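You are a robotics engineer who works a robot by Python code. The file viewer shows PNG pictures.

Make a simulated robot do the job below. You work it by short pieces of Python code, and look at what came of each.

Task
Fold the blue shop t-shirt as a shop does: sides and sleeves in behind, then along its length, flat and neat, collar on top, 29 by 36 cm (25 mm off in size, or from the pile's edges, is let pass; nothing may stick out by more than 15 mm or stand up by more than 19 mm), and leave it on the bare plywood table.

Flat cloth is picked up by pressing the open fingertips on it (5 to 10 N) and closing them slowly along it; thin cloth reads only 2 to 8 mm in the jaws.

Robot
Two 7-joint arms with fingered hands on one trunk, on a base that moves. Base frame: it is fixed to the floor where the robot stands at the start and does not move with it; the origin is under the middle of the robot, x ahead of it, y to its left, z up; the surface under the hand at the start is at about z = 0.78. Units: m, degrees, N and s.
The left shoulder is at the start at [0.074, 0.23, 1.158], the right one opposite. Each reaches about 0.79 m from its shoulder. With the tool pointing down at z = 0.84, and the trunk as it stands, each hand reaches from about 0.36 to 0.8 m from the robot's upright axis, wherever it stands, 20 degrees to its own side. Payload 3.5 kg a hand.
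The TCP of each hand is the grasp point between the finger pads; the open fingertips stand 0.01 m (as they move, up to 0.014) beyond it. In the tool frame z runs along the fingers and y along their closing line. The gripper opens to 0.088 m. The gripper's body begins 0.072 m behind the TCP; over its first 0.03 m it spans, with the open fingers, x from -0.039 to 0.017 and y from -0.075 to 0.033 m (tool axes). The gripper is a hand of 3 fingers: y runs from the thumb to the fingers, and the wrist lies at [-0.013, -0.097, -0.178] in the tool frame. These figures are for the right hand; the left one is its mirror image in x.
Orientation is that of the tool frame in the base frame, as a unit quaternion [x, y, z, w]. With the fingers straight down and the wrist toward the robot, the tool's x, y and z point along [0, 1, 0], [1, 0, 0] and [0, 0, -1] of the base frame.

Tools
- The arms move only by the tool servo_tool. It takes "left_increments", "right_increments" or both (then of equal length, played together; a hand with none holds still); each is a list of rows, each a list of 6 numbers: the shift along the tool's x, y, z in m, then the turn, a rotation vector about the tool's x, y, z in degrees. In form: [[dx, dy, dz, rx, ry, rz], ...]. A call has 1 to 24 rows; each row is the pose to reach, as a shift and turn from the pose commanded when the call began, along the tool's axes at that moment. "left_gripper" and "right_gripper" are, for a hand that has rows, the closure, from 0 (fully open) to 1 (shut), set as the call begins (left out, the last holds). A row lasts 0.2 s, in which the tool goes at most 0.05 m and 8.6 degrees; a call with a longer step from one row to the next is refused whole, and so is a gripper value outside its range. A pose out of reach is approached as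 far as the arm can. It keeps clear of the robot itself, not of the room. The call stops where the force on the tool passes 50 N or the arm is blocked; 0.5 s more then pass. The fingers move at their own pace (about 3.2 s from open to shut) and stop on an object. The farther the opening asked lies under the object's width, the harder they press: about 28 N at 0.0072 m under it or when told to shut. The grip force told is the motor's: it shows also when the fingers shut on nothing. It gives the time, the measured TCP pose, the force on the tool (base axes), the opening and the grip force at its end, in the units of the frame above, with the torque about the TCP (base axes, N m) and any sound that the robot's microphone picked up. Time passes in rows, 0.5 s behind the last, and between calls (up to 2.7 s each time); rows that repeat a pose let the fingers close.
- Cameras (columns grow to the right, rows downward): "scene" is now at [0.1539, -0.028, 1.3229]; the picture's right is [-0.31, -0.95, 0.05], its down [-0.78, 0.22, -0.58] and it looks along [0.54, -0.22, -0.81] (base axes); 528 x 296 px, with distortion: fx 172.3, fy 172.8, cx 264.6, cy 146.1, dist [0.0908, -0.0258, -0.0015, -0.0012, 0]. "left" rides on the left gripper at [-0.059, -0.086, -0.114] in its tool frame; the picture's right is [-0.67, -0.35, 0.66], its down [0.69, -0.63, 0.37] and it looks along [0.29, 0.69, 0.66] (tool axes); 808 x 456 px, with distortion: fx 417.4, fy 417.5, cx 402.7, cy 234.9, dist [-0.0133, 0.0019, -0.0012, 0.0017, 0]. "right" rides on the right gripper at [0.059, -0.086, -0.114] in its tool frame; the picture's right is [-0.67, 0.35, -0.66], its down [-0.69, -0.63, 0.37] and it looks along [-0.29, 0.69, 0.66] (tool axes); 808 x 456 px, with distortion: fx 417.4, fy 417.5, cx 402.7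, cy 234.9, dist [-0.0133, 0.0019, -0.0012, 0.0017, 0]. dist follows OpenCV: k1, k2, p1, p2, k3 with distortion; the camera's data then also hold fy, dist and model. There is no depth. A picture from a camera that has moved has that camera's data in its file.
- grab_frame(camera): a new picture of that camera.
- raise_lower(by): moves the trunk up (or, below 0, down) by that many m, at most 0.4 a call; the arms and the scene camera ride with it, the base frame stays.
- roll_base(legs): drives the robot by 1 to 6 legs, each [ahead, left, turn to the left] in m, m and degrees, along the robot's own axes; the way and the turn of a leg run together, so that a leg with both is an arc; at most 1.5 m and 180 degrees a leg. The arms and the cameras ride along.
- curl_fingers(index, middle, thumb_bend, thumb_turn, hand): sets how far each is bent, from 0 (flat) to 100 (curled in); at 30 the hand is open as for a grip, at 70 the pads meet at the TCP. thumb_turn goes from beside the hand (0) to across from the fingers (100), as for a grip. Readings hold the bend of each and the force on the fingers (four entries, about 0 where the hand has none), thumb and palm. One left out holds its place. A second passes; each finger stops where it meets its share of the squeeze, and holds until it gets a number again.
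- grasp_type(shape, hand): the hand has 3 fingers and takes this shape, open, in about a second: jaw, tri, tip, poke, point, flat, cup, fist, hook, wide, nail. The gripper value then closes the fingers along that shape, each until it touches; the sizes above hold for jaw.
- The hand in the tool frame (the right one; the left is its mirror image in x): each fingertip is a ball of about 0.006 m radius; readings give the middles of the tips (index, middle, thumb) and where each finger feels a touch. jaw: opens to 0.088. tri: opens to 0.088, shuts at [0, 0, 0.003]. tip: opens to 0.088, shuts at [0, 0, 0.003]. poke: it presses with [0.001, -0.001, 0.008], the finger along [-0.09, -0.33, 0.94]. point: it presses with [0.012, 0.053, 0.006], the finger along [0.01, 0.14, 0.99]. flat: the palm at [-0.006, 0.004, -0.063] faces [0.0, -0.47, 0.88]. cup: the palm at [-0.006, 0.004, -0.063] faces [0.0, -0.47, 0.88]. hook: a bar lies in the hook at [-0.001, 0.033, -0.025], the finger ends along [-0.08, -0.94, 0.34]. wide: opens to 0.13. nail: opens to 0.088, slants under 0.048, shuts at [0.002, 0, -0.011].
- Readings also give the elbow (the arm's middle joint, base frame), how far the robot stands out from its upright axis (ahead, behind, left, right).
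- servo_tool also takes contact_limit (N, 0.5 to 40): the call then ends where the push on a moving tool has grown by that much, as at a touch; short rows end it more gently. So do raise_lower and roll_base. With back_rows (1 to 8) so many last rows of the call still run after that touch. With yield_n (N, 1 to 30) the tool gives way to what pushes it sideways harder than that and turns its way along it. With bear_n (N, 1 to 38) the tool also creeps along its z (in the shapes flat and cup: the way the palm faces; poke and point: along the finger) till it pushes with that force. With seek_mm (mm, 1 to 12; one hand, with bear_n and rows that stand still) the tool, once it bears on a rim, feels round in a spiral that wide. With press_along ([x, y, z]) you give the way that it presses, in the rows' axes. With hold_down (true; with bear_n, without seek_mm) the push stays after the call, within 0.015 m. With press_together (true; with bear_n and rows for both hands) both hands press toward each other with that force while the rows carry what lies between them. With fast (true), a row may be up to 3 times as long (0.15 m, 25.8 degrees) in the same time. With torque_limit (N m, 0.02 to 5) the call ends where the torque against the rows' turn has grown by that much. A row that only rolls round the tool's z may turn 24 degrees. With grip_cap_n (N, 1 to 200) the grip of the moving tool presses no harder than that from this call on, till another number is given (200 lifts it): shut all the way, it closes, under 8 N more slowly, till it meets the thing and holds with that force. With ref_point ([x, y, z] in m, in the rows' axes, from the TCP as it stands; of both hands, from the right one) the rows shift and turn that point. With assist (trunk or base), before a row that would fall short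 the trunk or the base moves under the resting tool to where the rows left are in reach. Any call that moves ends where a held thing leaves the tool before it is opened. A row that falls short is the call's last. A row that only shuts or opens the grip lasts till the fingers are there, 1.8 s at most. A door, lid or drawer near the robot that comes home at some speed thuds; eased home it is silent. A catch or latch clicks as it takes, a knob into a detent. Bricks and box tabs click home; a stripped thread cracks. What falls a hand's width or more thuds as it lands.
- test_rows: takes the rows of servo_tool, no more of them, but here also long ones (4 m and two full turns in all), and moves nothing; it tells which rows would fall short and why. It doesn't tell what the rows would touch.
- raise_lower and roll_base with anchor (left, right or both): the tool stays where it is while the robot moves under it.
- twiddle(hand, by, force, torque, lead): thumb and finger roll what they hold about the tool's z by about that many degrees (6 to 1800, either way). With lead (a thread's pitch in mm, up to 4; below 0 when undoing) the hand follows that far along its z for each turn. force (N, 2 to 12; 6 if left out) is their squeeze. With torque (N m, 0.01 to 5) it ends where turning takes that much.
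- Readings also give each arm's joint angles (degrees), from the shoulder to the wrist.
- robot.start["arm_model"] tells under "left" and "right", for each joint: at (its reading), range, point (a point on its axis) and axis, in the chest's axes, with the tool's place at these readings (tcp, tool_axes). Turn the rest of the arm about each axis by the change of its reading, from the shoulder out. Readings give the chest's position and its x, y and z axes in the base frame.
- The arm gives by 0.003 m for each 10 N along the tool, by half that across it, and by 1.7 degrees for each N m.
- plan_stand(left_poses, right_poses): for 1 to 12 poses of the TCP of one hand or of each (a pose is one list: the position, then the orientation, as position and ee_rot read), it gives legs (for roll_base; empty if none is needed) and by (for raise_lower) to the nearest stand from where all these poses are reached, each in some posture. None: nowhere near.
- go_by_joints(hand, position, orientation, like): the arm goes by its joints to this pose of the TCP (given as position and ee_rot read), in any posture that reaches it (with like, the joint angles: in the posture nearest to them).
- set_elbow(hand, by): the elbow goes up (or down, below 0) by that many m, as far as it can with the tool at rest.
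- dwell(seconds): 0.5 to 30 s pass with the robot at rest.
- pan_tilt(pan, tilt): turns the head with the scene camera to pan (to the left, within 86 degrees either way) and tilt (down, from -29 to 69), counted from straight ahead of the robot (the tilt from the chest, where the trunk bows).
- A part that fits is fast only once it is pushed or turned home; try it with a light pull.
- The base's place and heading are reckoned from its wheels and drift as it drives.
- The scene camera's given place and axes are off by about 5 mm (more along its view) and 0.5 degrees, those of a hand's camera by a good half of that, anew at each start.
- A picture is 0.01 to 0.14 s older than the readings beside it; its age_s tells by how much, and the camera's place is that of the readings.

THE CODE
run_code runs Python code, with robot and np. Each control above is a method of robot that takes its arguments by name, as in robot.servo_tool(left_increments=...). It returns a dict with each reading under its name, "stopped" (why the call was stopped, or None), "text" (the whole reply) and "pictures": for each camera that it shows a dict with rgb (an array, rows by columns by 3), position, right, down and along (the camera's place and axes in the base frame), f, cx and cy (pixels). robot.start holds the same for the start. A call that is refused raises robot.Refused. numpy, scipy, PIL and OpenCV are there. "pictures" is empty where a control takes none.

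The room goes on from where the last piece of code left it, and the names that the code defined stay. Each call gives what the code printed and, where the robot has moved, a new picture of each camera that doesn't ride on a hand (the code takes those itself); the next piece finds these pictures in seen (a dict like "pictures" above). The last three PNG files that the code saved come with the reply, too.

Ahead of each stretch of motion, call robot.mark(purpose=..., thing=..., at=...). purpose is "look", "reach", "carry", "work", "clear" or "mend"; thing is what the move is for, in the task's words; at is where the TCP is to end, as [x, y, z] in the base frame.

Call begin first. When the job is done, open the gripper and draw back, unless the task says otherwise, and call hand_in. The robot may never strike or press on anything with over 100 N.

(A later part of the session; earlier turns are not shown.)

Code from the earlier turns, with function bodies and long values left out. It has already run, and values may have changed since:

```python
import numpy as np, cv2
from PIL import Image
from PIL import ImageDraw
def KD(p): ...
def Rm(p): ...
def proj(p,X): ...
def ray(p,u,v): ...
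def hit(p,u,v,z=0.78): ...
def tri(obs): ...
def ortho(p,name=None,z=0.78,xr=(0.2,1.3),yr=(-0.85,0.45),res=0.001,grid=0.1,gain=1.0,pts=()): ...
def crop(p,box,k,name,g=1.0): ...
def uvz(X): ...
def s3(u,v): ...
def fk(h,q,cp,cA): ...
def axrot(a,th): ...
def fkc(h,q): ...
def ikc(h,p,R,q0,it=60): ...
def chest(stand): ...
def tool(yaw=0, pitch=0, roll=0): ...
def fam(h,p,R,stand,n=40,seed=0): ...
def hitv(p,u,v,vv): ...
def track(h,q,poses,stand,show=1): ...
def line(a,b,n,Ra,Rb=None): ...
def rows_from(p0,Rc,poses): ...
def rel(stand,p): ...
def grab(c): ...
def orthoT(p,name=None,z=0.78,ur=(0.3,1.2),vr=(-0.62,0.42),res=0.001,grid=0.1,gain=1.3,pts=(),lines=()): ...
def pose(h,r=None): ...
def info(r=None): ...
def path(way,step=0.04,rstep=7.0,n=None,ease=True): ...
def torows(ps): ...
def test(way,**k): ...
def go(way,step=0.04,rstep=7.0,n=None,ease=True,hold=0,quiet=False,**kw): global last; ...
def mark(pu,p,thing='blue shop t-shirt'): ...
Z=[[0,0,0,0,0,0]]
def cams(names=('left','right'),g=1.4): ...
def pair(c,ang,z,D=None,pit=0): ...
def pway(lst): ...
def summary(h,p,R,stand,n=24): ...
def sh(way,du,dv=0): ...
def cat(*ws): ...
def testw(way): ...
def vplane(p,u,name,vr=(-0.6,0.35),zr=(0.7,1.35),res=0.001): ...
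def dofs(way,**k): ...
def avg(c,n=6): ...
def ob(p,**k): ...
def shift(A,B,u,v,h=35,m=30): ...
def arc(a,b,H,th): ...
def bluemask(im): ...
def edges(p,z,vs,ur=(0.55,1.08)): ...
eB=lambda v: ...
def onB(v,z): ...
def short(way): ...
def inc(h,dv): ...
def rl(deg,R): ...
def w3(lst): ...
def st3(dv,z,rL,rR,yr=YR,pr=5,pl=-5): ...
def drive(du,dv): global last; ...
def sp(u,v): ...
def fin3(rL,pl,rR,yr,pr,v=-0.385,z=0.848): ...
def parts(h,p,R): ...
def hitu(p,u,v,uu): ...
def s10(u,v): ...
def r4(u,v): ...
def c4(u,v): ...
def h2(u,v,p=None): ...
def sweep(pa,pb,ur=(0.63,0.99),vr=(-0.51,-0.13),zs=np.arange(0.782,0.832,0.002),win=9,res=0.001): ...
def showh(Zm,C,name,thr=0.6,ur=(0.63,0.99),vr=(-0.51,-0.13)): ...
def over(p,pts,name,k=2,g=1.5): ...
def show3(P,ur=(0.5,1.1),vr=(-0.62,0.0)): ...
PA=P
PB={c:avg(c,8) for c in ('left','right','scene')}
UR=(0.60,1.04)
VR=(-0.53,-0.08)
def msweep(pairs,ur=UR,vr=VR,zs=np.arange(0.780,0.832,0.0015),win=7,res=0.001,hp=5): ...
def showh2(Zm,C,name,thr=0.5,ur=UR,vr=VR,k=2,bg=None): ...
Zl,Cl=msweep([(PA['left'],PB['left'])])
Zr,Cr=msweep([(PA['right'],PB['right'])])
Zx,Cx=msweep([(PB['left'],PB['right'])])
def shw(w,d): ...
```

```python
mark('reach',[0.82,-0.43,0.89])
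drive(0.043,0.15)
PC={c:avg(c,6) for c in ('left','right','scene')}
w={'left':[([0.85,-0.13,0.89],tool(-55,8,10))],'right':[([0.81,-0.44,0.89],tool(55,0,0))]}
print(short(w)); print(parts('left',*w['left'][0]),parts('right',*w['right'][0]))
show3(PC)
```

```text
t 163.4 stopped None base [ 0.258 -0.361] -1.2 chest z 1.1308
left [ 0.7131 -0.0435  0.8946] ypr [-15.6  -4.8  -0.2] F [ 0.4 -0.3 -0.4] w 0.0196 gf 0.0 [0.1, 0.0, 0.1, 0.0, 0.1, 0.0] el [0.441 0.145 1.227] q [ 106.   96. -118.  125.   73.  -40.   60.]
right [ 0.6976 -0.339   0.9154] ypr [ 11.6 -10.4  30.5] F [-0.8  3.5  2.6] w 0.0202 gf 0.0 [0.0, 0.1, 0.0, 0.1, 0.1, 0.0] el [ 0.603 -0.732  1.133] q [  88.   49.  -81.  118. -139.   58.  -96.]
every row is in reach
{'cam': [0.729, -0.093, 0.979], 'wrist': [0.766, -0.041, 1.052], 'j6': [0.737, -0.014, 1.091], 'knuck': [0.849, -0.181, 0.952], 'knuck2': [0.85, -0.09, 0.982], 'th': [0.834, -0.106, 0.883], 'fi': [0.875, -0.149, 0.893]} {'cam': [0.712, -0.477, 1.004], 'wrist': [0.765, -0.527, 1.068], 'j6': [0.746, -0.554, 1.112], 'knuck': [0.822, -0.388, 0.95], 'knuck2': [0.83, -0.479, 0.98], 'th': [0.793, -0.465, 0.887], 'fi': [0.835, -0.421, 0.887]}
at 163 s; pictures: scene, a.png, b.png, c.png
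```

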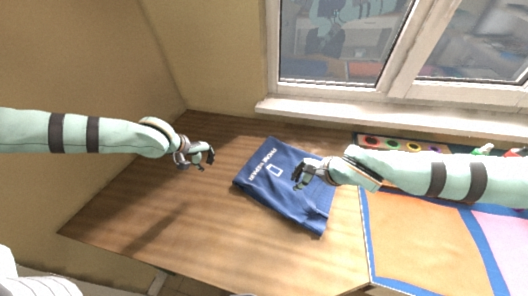

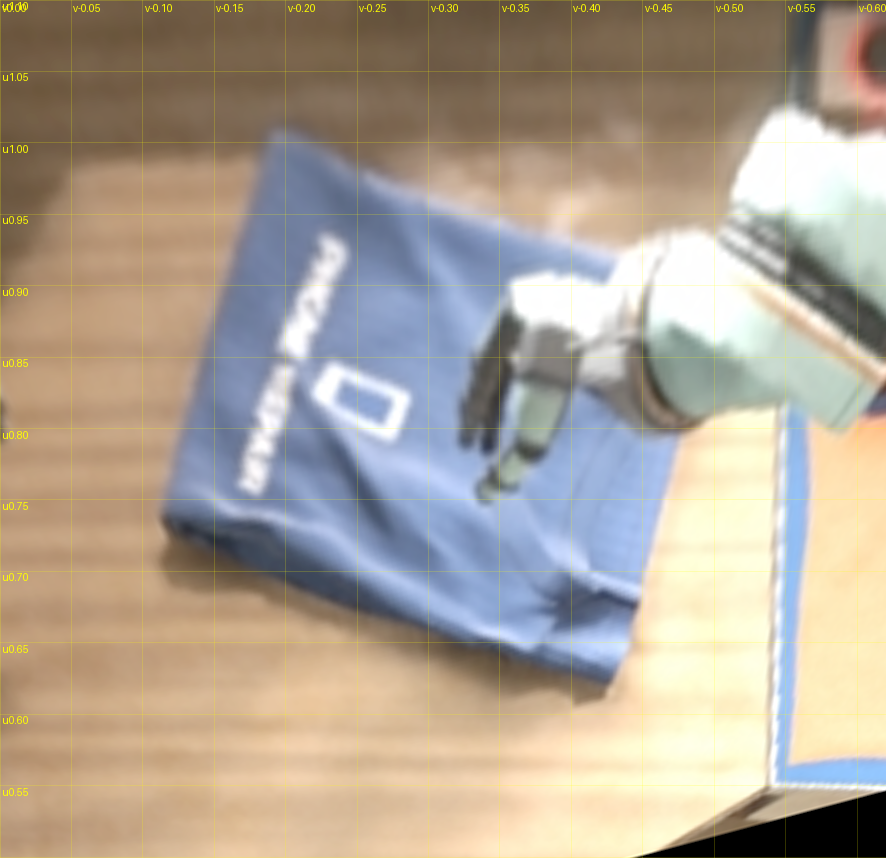

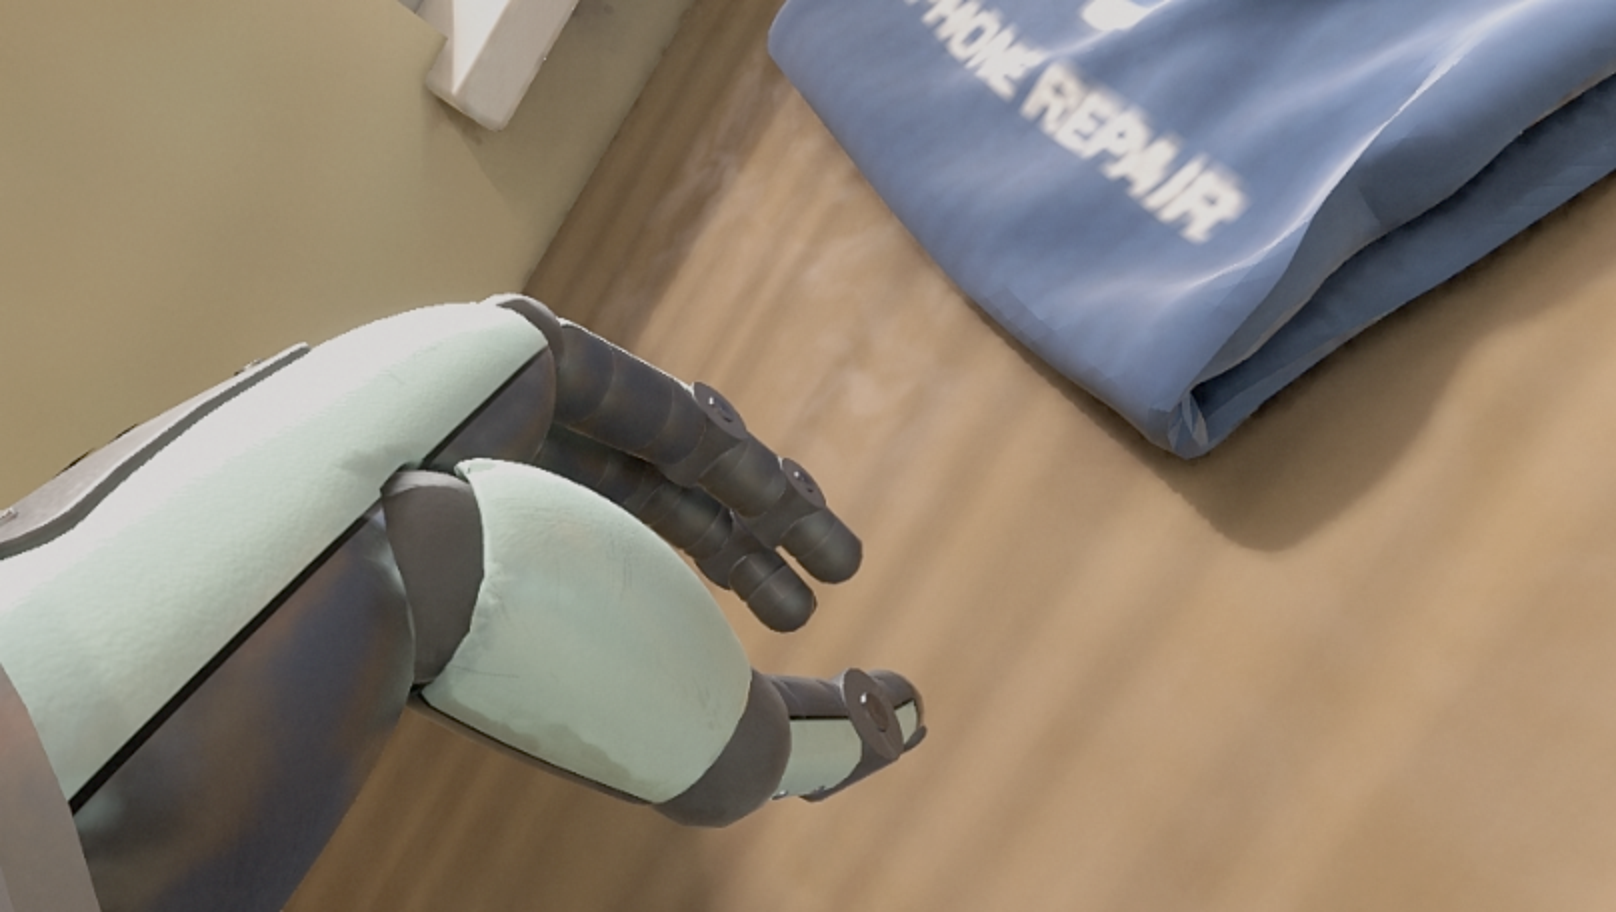

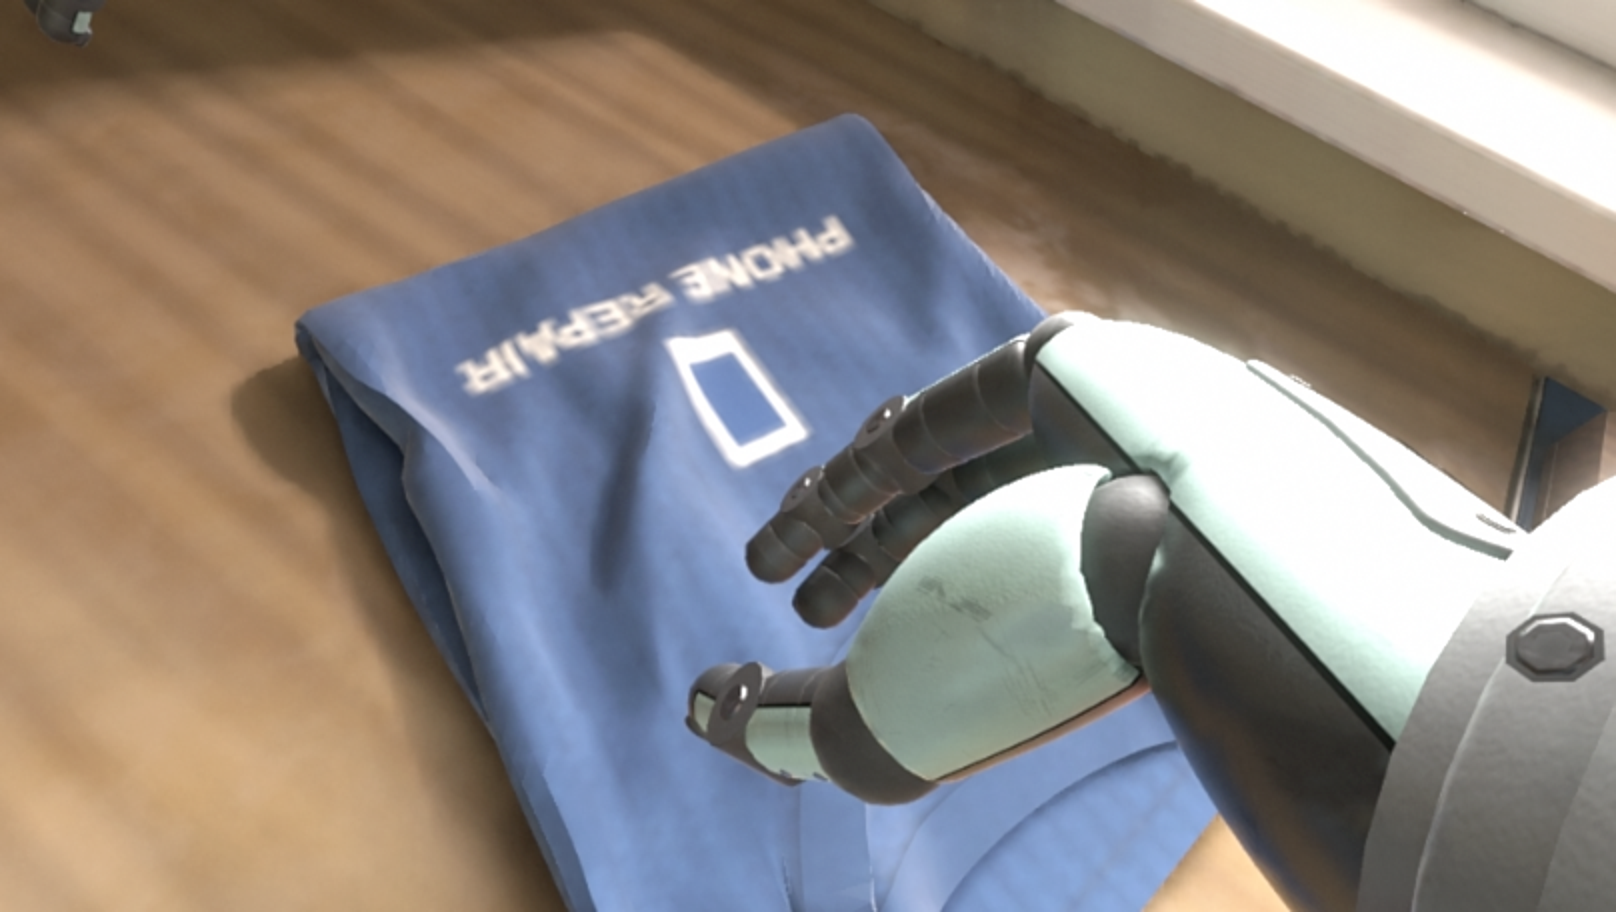

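```python
mark('reach',[0.885,-0.42,0.865])
dofs(w,step=0.035,rstep=8,left_gripper=0.6,right_gripper=0.6)
PD={c:avg(c,8) for c in ('left','right','scene')}
w2={'left':[([0.935,-0.17,0.875],tool(-70,10,20))],'right':[([0.885,-0.45,0.87],tool(65,0,-12))]}
print(short(w2)); print(parts('left',*w2['left'][0]),parts('right',*w2['right'][0]))
dofs(w2,step=0.03)
PE={c:avg(c,8) for c in ('left','right','scene')}
show3(PE)
```

```text
t 166.4 stopped None base [ 0.258 -0.361] -1.2 chest z 1.1308
left [ 0.8498 -0.1301  0.89  ] ypr [-54.9   8.    9.8] F [0.7 0.8 1.7] w 0.034 gf 0.1 [0.0, 0.0, 0.0, 0.0, 0.1, 0.0] el [0.542 0.094 1.183] q [  92.   74. -101.   95.  117.  -20.  -26.]
right [ 0.8102 -0.4409  0.8904] ypr [55.  -0.1  0.1] F [-1.5 -0.3  0.3] w 0.0344 gf 0.2 [0.1, 0.1, 0.0, 0.1, 0.0, 0.0] el [ 0.6   -0.633  1.285] q [ 127.   37. -144.   94. -137.  -11.  -92.]
every row is in reach
{'cam': [0.812, -0.109, 0.946], 'wrist': [0.846, -0.069, 1.027], 'j6': [0.819, -0.037, 1.062], 'knuck': [0.912, -0.222, 0.932], 'knuck2': [0.928, -0.134, 0.968], 'th': [0.926, -0.142, 0.867], 'fi': [0.954, -0.194, 0.88]} {'cam': [0.775, -0.494, 0.969], 'wrist': [0.822, -0.528, 1.047], 'j6': [0.8, -0.554, 1.09], 'knuck': [0.877, -0.391, 0.925], 'knuck2': [0.894, -0.476, 0.966], 'th': [0.873, -0.477, 0.867], 'fi': [0.906, -0.427, 0.869]}
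t 168.6 stopped None base [ 0.258 -0.361] -1.2 chest z 1.1306
left [ 0.9352 -0.1702  0.8749] ypr [-70.1  10.1  20.1] F [ 1.1 -0.5  0.2] w 0.034 gf 0.0 [0.0, 0.1, 0.0, 0.1, 0.0, 0.0] el [0.589 0.043 1.108] q [ 80.  56. -80.  69. 132. -33. -59.]
right [ 0.8849 -0.4491  0.8698] ypr [ 65.    0.2 -12. ] F [-0.2 -1.   0.6] w 0.0344 gf 0.0 [0.0, 0.0, 0.0, 0.0, 0.1, 0.0] el [ 0.619 -0.612  1.241] q [ 119.   31. -144.   75. -142.  -18.  -97.]
at 169 s; pictures: scene, a.png, b.png, c.png
```

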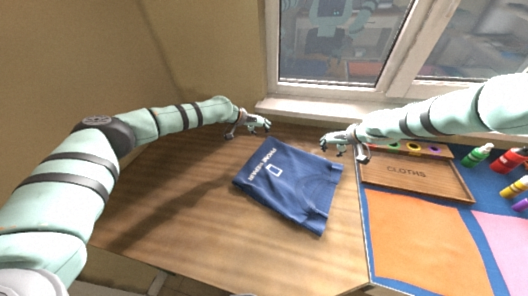

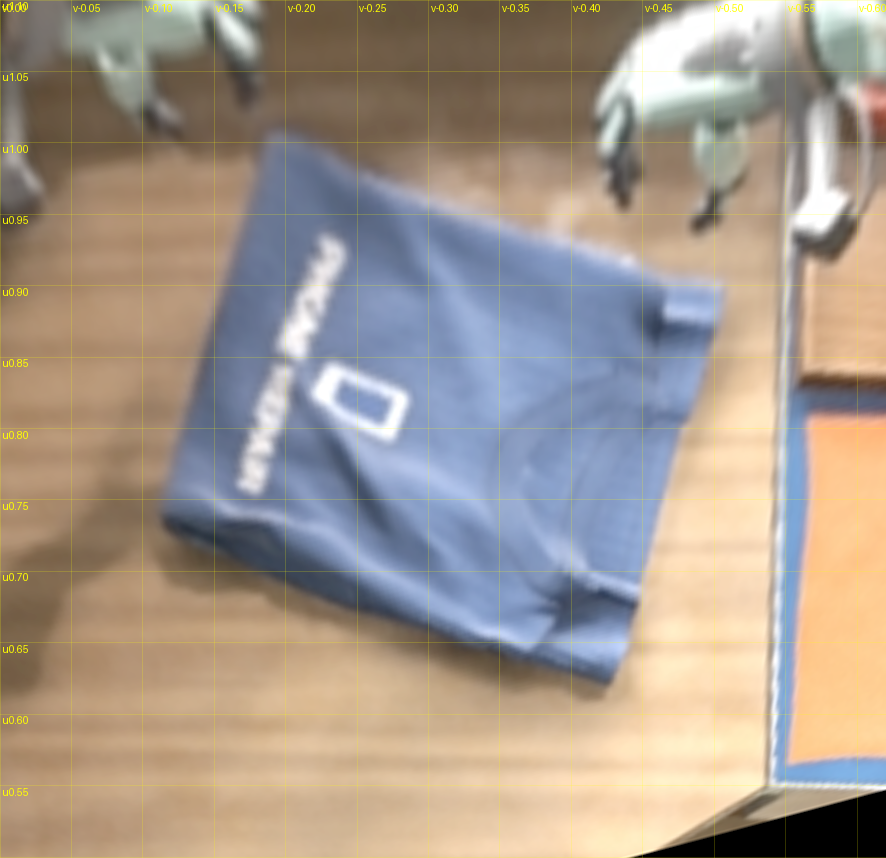

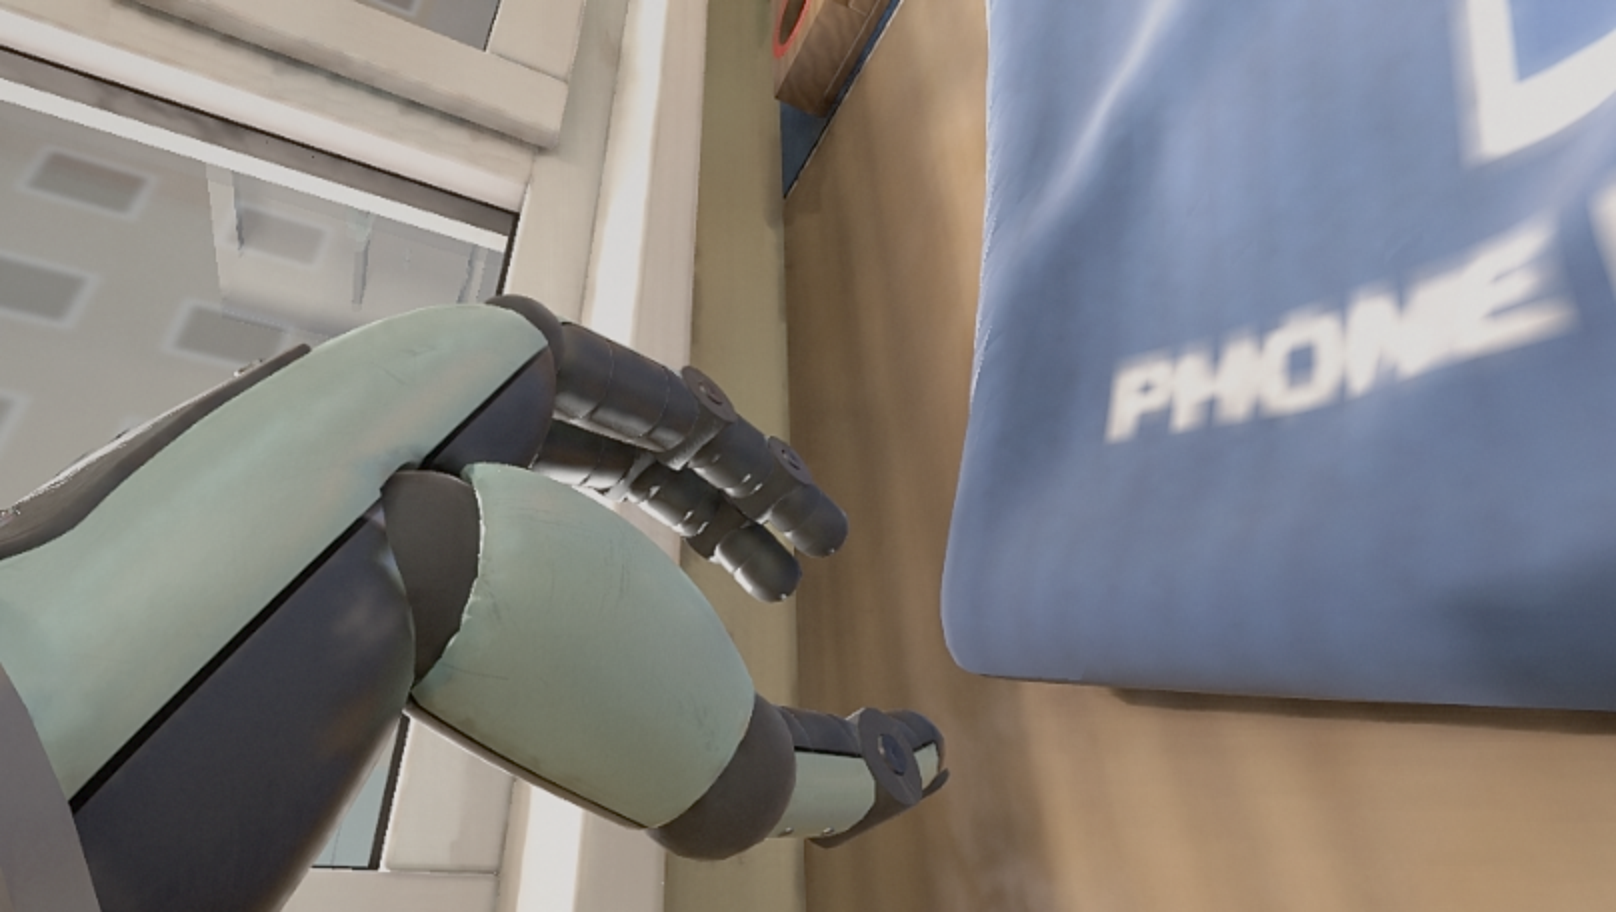

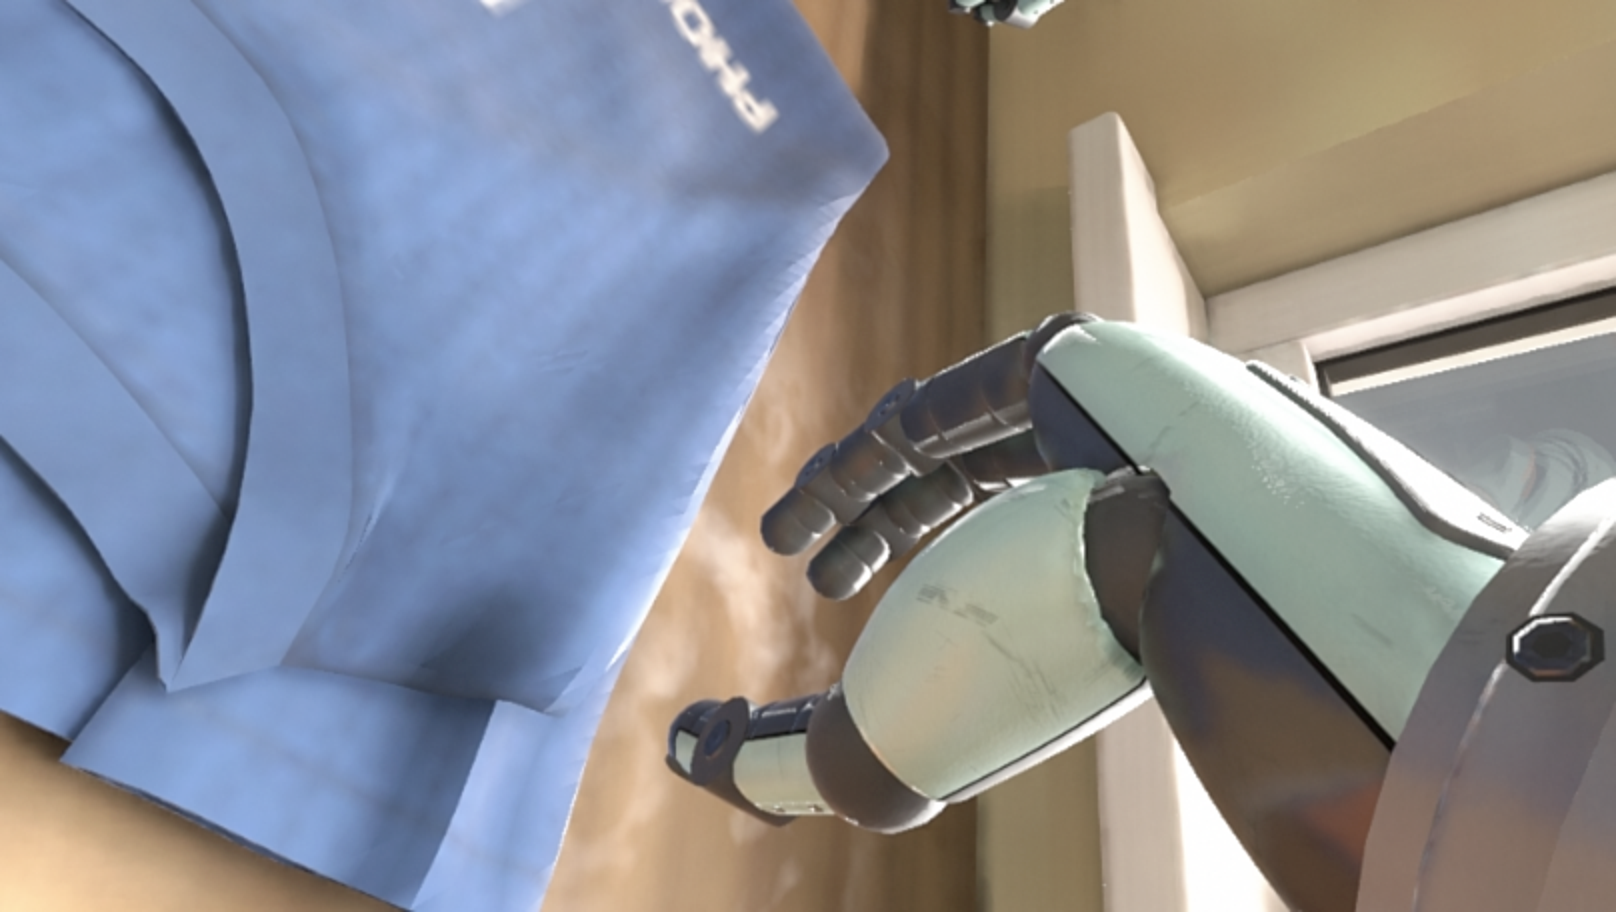

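```python
zs=np.arange(0.780,0.84,0.0015)
Zl,Cl=msweep([(PD['left'],PE['left'])],zs=zs,win=6);showh2(Zl,Cl,'a.png',thr=0.55)
Zr,Cr=msweep([(PD['right'],PE['right'])],zs=zs,win=6);showh2(Zr,Cr,'b.png',thr=0.55)
I=Image.new('RGB',(1616,456))
for i,c in enumerate(('left','right')): I.paste(Image.fromarray((255*(PD[c]['rgb']/255.)**(1/1.3)).astype(np.uint8)),(808*i,0))
I.save('c.png')
```

```text
at 169 s; pictures: a.png, b.png, c.png
```

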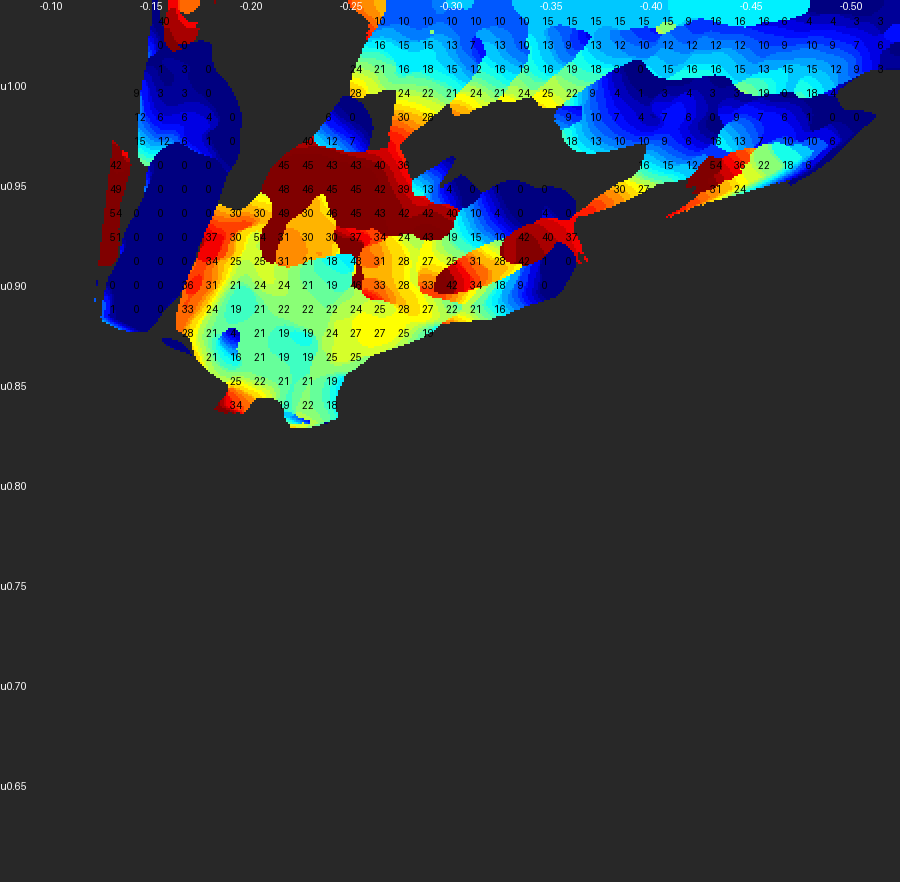

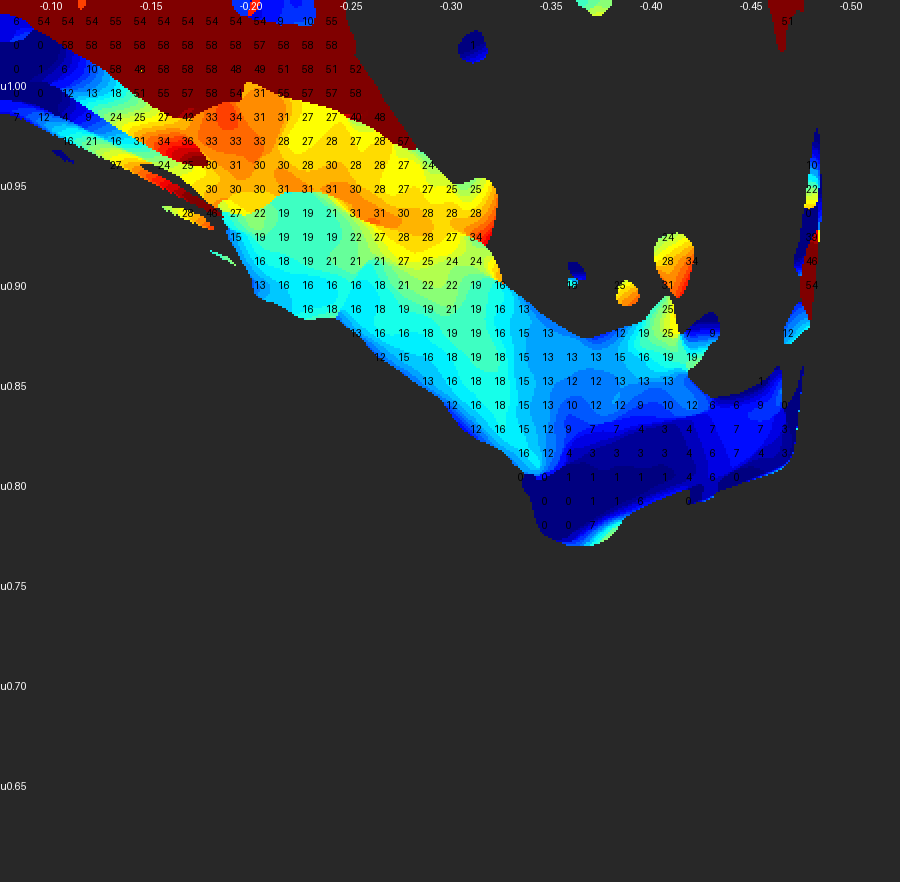

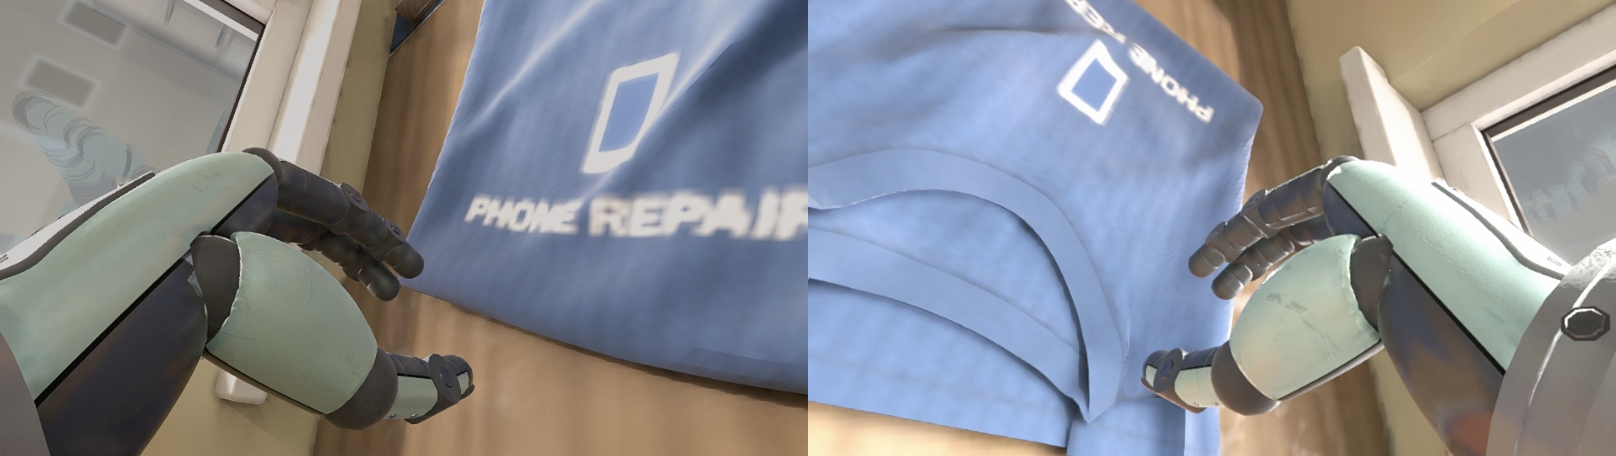

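```python
for z in (0.805,0.815,0.825):
    print(z)
    print(' L',[uvz(hit(PE['left'],x/2,y/2,z))[:2] for x,y in [(965,668),(942,600),(965,440),(985,220),(990,20)]])
    print(' R',[uvz(hit(PE['right'],x/2,y/2,z))[:2] for x,y in [(888,152),(850,205),(790,320),(735,430),(670,570),(615,680)]])
    print(' Lb',[uvz(hit(PB['left'],x/2,y/2,z))[:2] for x,y in [(567,295),(585,262),(665,190),(745,95),(815,5)]])
    print(' Rb',[uvz(hit(PB['right'],x/2,y/2,z))[:2] for x,y in [(715,5),(770,65),(860,150),(940,220),(992,272)]])
# far crease corner seen from many places
obs=[(PE['left'],955/2,660/2),(PE['right'],888/2,152/2),(PC['right'],856/2,115/2),(PD['right'],1262-808,105),(PC['left'],768/2,45/2)]
X,e=tri(obs);print(uvz(X),np.round(e,4))
obs=[(PB['left'],566/2,295/2),(PA['left'],598/2,210/2)]
X,e=tri(obs);print(uvz(X),np.round(e,4))
```

```text
0.805
 L [array([ 0.988, -0.189]), array([ 0.994, -0.212]), array([ 0.972, -0.255]), array([ 0.943, -0.324]), array([ 0.918, -0.405])]
 R [array([ 0.996, -0.184]), array([ 0.973, -0.237]), array([ 0.946, -0.314]), array([ 0.928, -0.367]), array([ 0.913, -0.418]), array([ 0.902, -0.45 ])]
 Lb [array([ 1.003, -0.188]), array([ 1.005, -0.208]), array([ 0.972, -0.261]), array([ 0.953, -0.318]), array([ 0.942, -0.367])]
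 Rb [array([ 0.975, -0.233]), array([ 0.952, -0.288]), array([ 0.929, -0.36 ]), array([ 0.913, -0.416]), array([ 0.9  , -0.451])]
0.815
 L [array([ 0.976, -0.183]), array([ 0.981, -0.204]), array([ 0.96 , -0.244]), array([ 0.934, -0.309]), array([ 0.91 , -0.384])]
 R [array([ 0.983, -0.203]), array([ 0.961, -0.253]), array([ 0.936, -0.324]), array([ 0.919, -0.375]), array([ 0.905, -0.423]), array([ 0.894, -0.453])]
 Lb [array([ 0.983, -0.19 ]), array([ 0.985, -0.209]), array([ 0.953, -0.26 ]), array([ 0.936, -0.314]), array([ 0.925, -0.36 ])]
 Rb [array([ 0.96 , -0.244]), array([ 0.938, -0.296]), array([ 0.916, -0.366]), array([ 0.901, -0.42 ]), array([ 0.888, -0.453])]
0.825
 L [array([ 0.964, -0.177]), array([ 0.968, -0.197]), array([ 0.949, -0.234]), array([ 0.924, -0.293]), array([ 0.903, -0.363])]
 R [array([ 0.969, -0.222]), array([ 0.949, -0.268]), array([ 0.925, -0.335]), array([ 0.91 , -0.382]), array([ 0.896, -0.427]), array([ 0.887, -0.455])]
 Lb [array([ 0.963, -0.192]), array([ 0.965, -0.21 ]), array([ 0.935, -0.258]), array([ 0.918, -0.31 ]), array([ 0.908, -0.354])]
 Rb [array([ 0.945, -0.255]), array([ 0.924, -0.305]), array([ 0.902, -0.372]), array([ 0.888, -0.423]), array([ 0.876, -0.456])]
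[ 0.991 -0.193  0.808] [0.0027 0.0014 0.0028 0.0003 0.0022]
[ 0.979 -0.19   0.818] [0.0003 0.0003]
at 169 s; pictures: none, as the robot has not moved
```

```python
for RLt in [tool(-95,0,28),tool(-85,0,25),tool(-75,5,22)]:
    w={'left':[([0.962,-0.218,0.835],RLt),([0.964,-0.22,0.793],RLt)]}
    print(short(w),parts('left',*w['left'][1]))
RRt=tool(68,0,-12)
w={'right':[([0.893,-0.425,0.835],RRt),([0.893,-0.425,0.793],RRt)]};print(short(w),parts('right',*w['right'][1]))
```

```text
every row is in reach {'cam': [0.866, -0.125, 0.866], 'wrist': [0.901, -0.117, 0.956], 'j6': [0.883, -0.082, 0.995], 'knuck': [0.914, -0.266, 0.837], 'knuck2': [0.958, -0.199, 0.891], 'th': [0.968, -0.19, 0.79], 'fi': [0.971, -0.251, 0.795]}
every row is in reach {'cam': [0.855, -0.143, 0.871], 'wrist': [0.892, -0.129, 0.96], 'j6': [0.871, -0.098, 1.0], 'knuck': [0.925, -0.274, 0.839], 'knuck2': [0.96, -0.2, 0.891], 'th': [0.963, -0.19, 0.79], 'fi': [0.976, -0.249, 0.794]}
every row is in reach {'cam': [0.846, -0.155, 0.869], 'wrist': [0.882, -0.126, 0.954], 'j6': [0.857, -0.096, 0.992], 'knuck': [0.936, -0.275, 0.845], 'knuck2': [0.959, -0.192, 0.889], 'th': [0.957, -0.191, 0.788], 'fi': [0.981, -0.246, 0.796]}
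every row is in reach {'cam': [0.785, -0.474, 0.892], 'wrist': [0.834, -0.506, 0.97], 'j6': [0.813, -0.533, 1.013], 'knuck': [0.882, -0.367, 0.848], 'knuck2': [0.904, -0.451, 0.889], 'th': [0.882, -0.453, 0.79], 'fi': [0.913, -0.401, 0.792]}
at 169 s; pictures: scene
```

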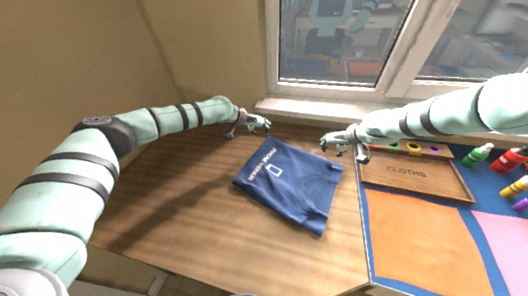

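```python
RLt=tool(-100,0,28);RRt=tool(68,0,-12)
pL=np.array([0.961,-0.222]);pR=np.array([0.891,-0.425])
mark('work',[*pR,0.797])
hov={'left':[([*pL,0.842],RLt)],'right':[([*pR,0.842],RRt)]}
dofs(hov,step=0.025)
H0={c:avg(c,4) for c in ('left','right')}
dofs({'left':[([*pL,0.803],RLt)],'right':[([*pR,0.803],RRt)]},step=0.012)
last=robot.servo_tool(left_increments=Z*5,right_increments=Z*5,bear_n=15);info()
H1={c:avg(c,3) for c in ('left','right')}
def two(Ps,name,g=1.3):
    I=Image.new('RGB',(1616,456*len(Ps)))
    for j,Pp in enumerate(Ps):
        for i,c in enumerate(('left','right')): I.paste(Image.fromarray((255*(Pp[c]['rgb']/255.)**(1/g)).astype(np.uint8)),(808*i,456*j))
    I.save(name)
two([H0,H1],'a.png')
```

```text
t 171.2 stopped None base [ 0.258 -0.361] -1.2 chest z 1.1306
left [ 0.9604 -0.2211  0.8416] ypr [-99.8  -0.2  27.8] F [1.  0.  0.3] w 0.034 gf 0.0 [0.0, 0.0, 0.0, 0.0, 0.0, 0.1] el [ 0.626 -0.059  1.067] q [ 79.  34. -67.  35. 141. -64. -92.]
right [ 0.8912 -0.4251  0.8419] ypr [ 68.1  -0.2 -12. ] F [-0.5 -1.6 -0.2] w 0.0344 gf 0.0 [0.0, 0.1, 0.0, 0.1, 0.0, 0.0] el [ 0.629 -0.592  1.21 ] q [ 115.   25. -143.   68. -142.  -20.  -97.]
t 173.0 stopped None base [ 0.258 -0.361] -1.2 chest z 1.1307
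left [ 0.9625 -0.2218  0.8034] ypr [-100.3    0.1   28.1] F [-0.3 -0.2  3.2] w 0.0348 gf 0.0 [0.1, 0.0, 0.0, 0.1, 0.1, 0.0] el [ 0.629 -0.11   1.05 ] q [  79.   23.  -62.   15.  143.  -70. -103.]
right [ 0.8911 -0.4254  0.8033] ypr [ 68.1  -0.2 -12. ] F [-0.4 -1.7  1.2] w 0.0346 gf 0.1 [0.0, 0.0, 0.1, 0.0, 0.1, 0.0] el [ 0.634 -0.592  1.176] q [ 109.   24. -142.   64. -142.  -19. -100.]
t 173.8 stopped None base [ 0.258 -0.361] -1.2 chest z 1.1307
left [ 0.9618 -0.2234  0.8018] ypr [-100.3    0.1   28. ] F [ 1.4 -2.2  4.4] w 0.0338 gf 0.2 [0.0, 0.1, 0.0, 0.0, 0.1, 0.1] el [ 0.628 -0.115  1.05 ] q [  79.   23.  -61.   13.  144.  -70. -104.]
right [ 0.8917 -0.4259  0.8005] ypr [ 68.1  -0.1 -12. ] F [-0.  -0.9  2.3] w 0.0364 gf 0.0 [0.0, 0.1, 0.0, 0.0, 0.0, 0.1] el [ 0.634 -0.592  1.173] q [ 108.   24. -142.   63. -142.  -19. -100.]
  > left hand out of reach, approached as far as the arm can: row 1 (row 1: the arm is stretched; short by 0.0 m and 0.0 degrees)
at 174 s; pictures: scene, a.png
```

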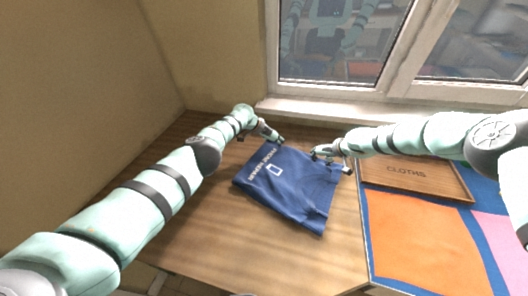

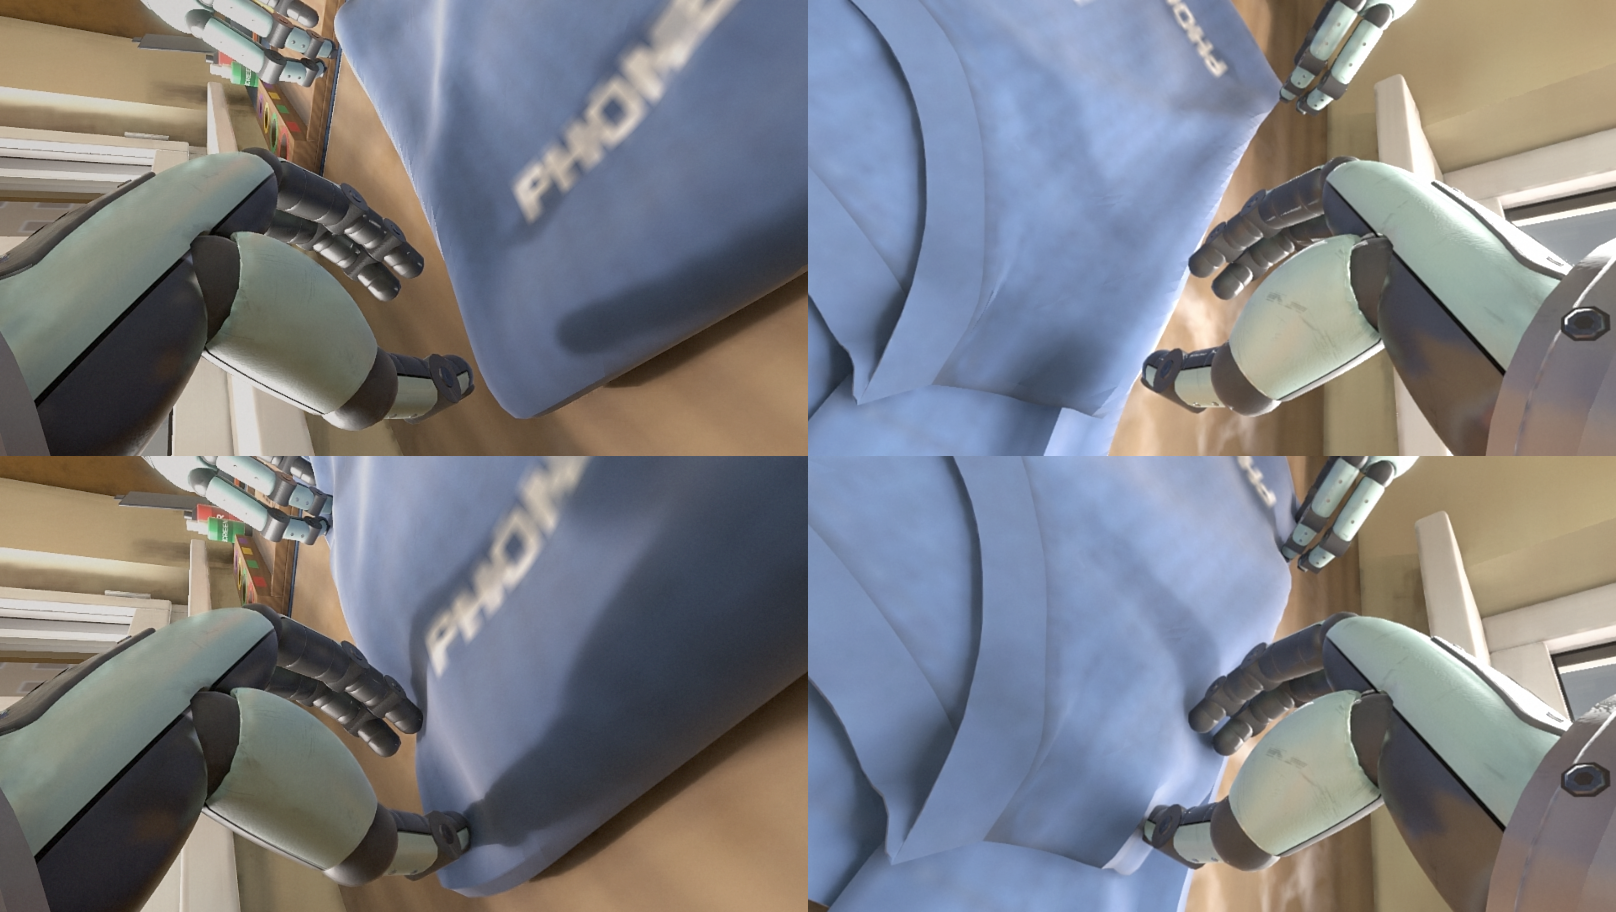

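```python
last=robot.raise_lower(by=-0.007,contact_limit=18);info()
last=robot.dwell(seconds=1.0);info()
H2={c:avg(c,3) for c in ('left','right')}
dofs(hov,step=0.014)
H3={c:avg(c,4) for c in ('left','right')}
two([H0,H3],'a.png');two([H2],'b.png')
```

```text
t 177.2 stopped None base [ 0.258 -0.361] -1.2 chest z 1.123
left [ 0.9613 -0.2232  0.7983] ypr [-100.3    0.2   28.2] F [-1.3 -2.2  9.9] w 0.0348 gf 0.1 [0.1, 0.0, 0.0, 0.0, 0.0, 0.0] el [ 0.633 -0.146  1.047] q [  83.   18.  -66.    1.  152.  -75. -108.]
right [ 0.891  -0.4253  0.7971] ypr [ 68.    0.3 -12. ] F [ 1.  -1.1 12.4] w 0.037 gf 0.0 [0.1, 0.0, 0.1, 0.0, 0.0, 0.1] el [ 0.637 -0.594  1.168] q [ 109.   24. -141.   64. -142.  -18. -100.]
t 178.3 stopped None base [ 0.258 -0.361] -1.2 chest z 1.123
left [ 0.9615 -0.2234  0.7989] ypr [-100.2    0.3   28.2] F [-0.5 -2.1 10.4] w 0.0342 gf 0.1 [0.0, 0.0, 0.1, 0.0, 0.0, 0.0] el [ 0.633 -0.146  1.047] q [  83.   18.  -66.    1.  152.  -75. -108.]
right [ 0.8916 -0.4257  0.798 ] ypr [ 68.    0.4 -12.1] F [ 1.6 -1.9 14.2] w 0.0336 gf 0.0 [0.0, 0.1, 0.0, 0.0, 0.0, 0.0] el [ 0.636 -0.595  1.169] q [ 109.   24. -141.   64. -142.  -18. -100.]
Traceback (most recent call last):
  File "code99", line 5, in <module>
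    dofs(hov,step=0.014)
    ~~~~^^^^^^^^^^^^^^^^
  File "code24", line 7, in dofs
    if 'every row is in reach' not in t: raise RuntimeError(t)
                                         ^^^^^^^^^^^^^^^^^^^^^
RuntimeError: left hand would fall short: row 3, 4, 5, 6 (row 3: joint 4 at its end (1 is at the shoulder); short by 0.011 m and 0.0 degrees; another posture of the arm reaches the last pose; with assist the robot looks for a place from which the rows are in reach)
left fingertips at the last pose, as now bent (base frame): [[0.833, -0.527, 0.831], [0.843, -0.533, 0.838], [0.858, -0.487, 0.835]]
right fingertips at the last pose, as now bent (base frame): [[0.728, -0.659, 0.832], [0.739, -0.667, 0.835], [0.701, -0.697, 0.834]]
at 179 s; pictures: scene
```

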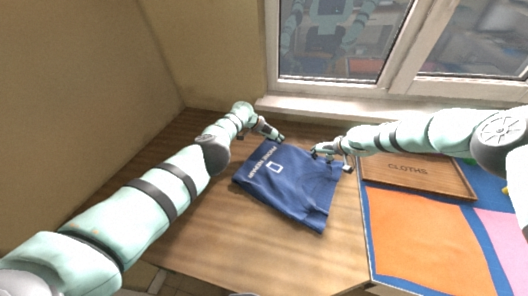

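```python
last=robot.raise_lower(by=0.04);info()
H3={c:avg(c,4) for c in ('left','right')}
two([H0,H3],'a.png');two([H2],'b.png')
print(robot.start['arm_model']['left'])
```

```text
t 180.5 stopped None base [ 0.258 -0.361] -1.2 chest z 1.1279
left [ 0.9627 -0.2225  0.8006] ypr [-100.4    0.1   28. ] F [-1.2  0.5  3.3] w 0.0354 gf 0.0 [0.1, 0.0, 0.0, 0.0, 0.1, 0.1] el [ 0.631 -0.124  1.049] q [  80.   21.  -63.   10.  147.  -72. -105.]
right [ 0.8921 -0.426   0.7992] ypr [ 68.  -0. -12.] F [-0.6 -1.5  4.8] w 0.0348 gf 0.0 [0.0, 0.1, 0.0, 0.1, 0.0, 0.0] el [ 0.635 -0.593  1.172] q [ 109.   24. -142.   63. -142.  -19. -100.]
{'at': [148.8, 34.87, -130.62, 94.32, 119.15, -48.73, 90.54], 'range': [[-66.0, 170.0], [-23.0, 147.0], [-147.0, 147.0], [2.0, 144.0], [-164.0, 164.0], [-164.0, 164.0], [-172.0, 172.0]], 'point': [[0.0369, 0.1748, 0.0006], [0.0471, 0.2313, 0.0358], [0.0915, 0.2358, 0.1144], [0.2146, 0.2277, 0.2877], [0.2886, 0.1681, 0.2746], [0.4126, 0.0413, 0.195], [0.4525, 0.0413, 0.1571]], 'axis': [[0.0005, -0.9558, -0.2941], [-0.8567, -0.1521, 0.4928], [-0.4912, -0.0505, -0.8696], [0.548, 0.7581, -0.3536], [-0.6381, 0.6522, 0.4092], [-0.9593, 0.0053, -0.2822], [-0.7242, 0.0006, 0.6895]], 'slides': [False, False, False, False, False, False, False], 'tcp': [0.5373, 0.0284, 0.0354], 'tool_axes': [[-0.0021, 1.0, -0.0031], [0.9866, 0.0025, 0.1634], [0.1634, -0.0027, -0.9866]]}
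at 181 s; pictures: scene, a.png, b.png
```

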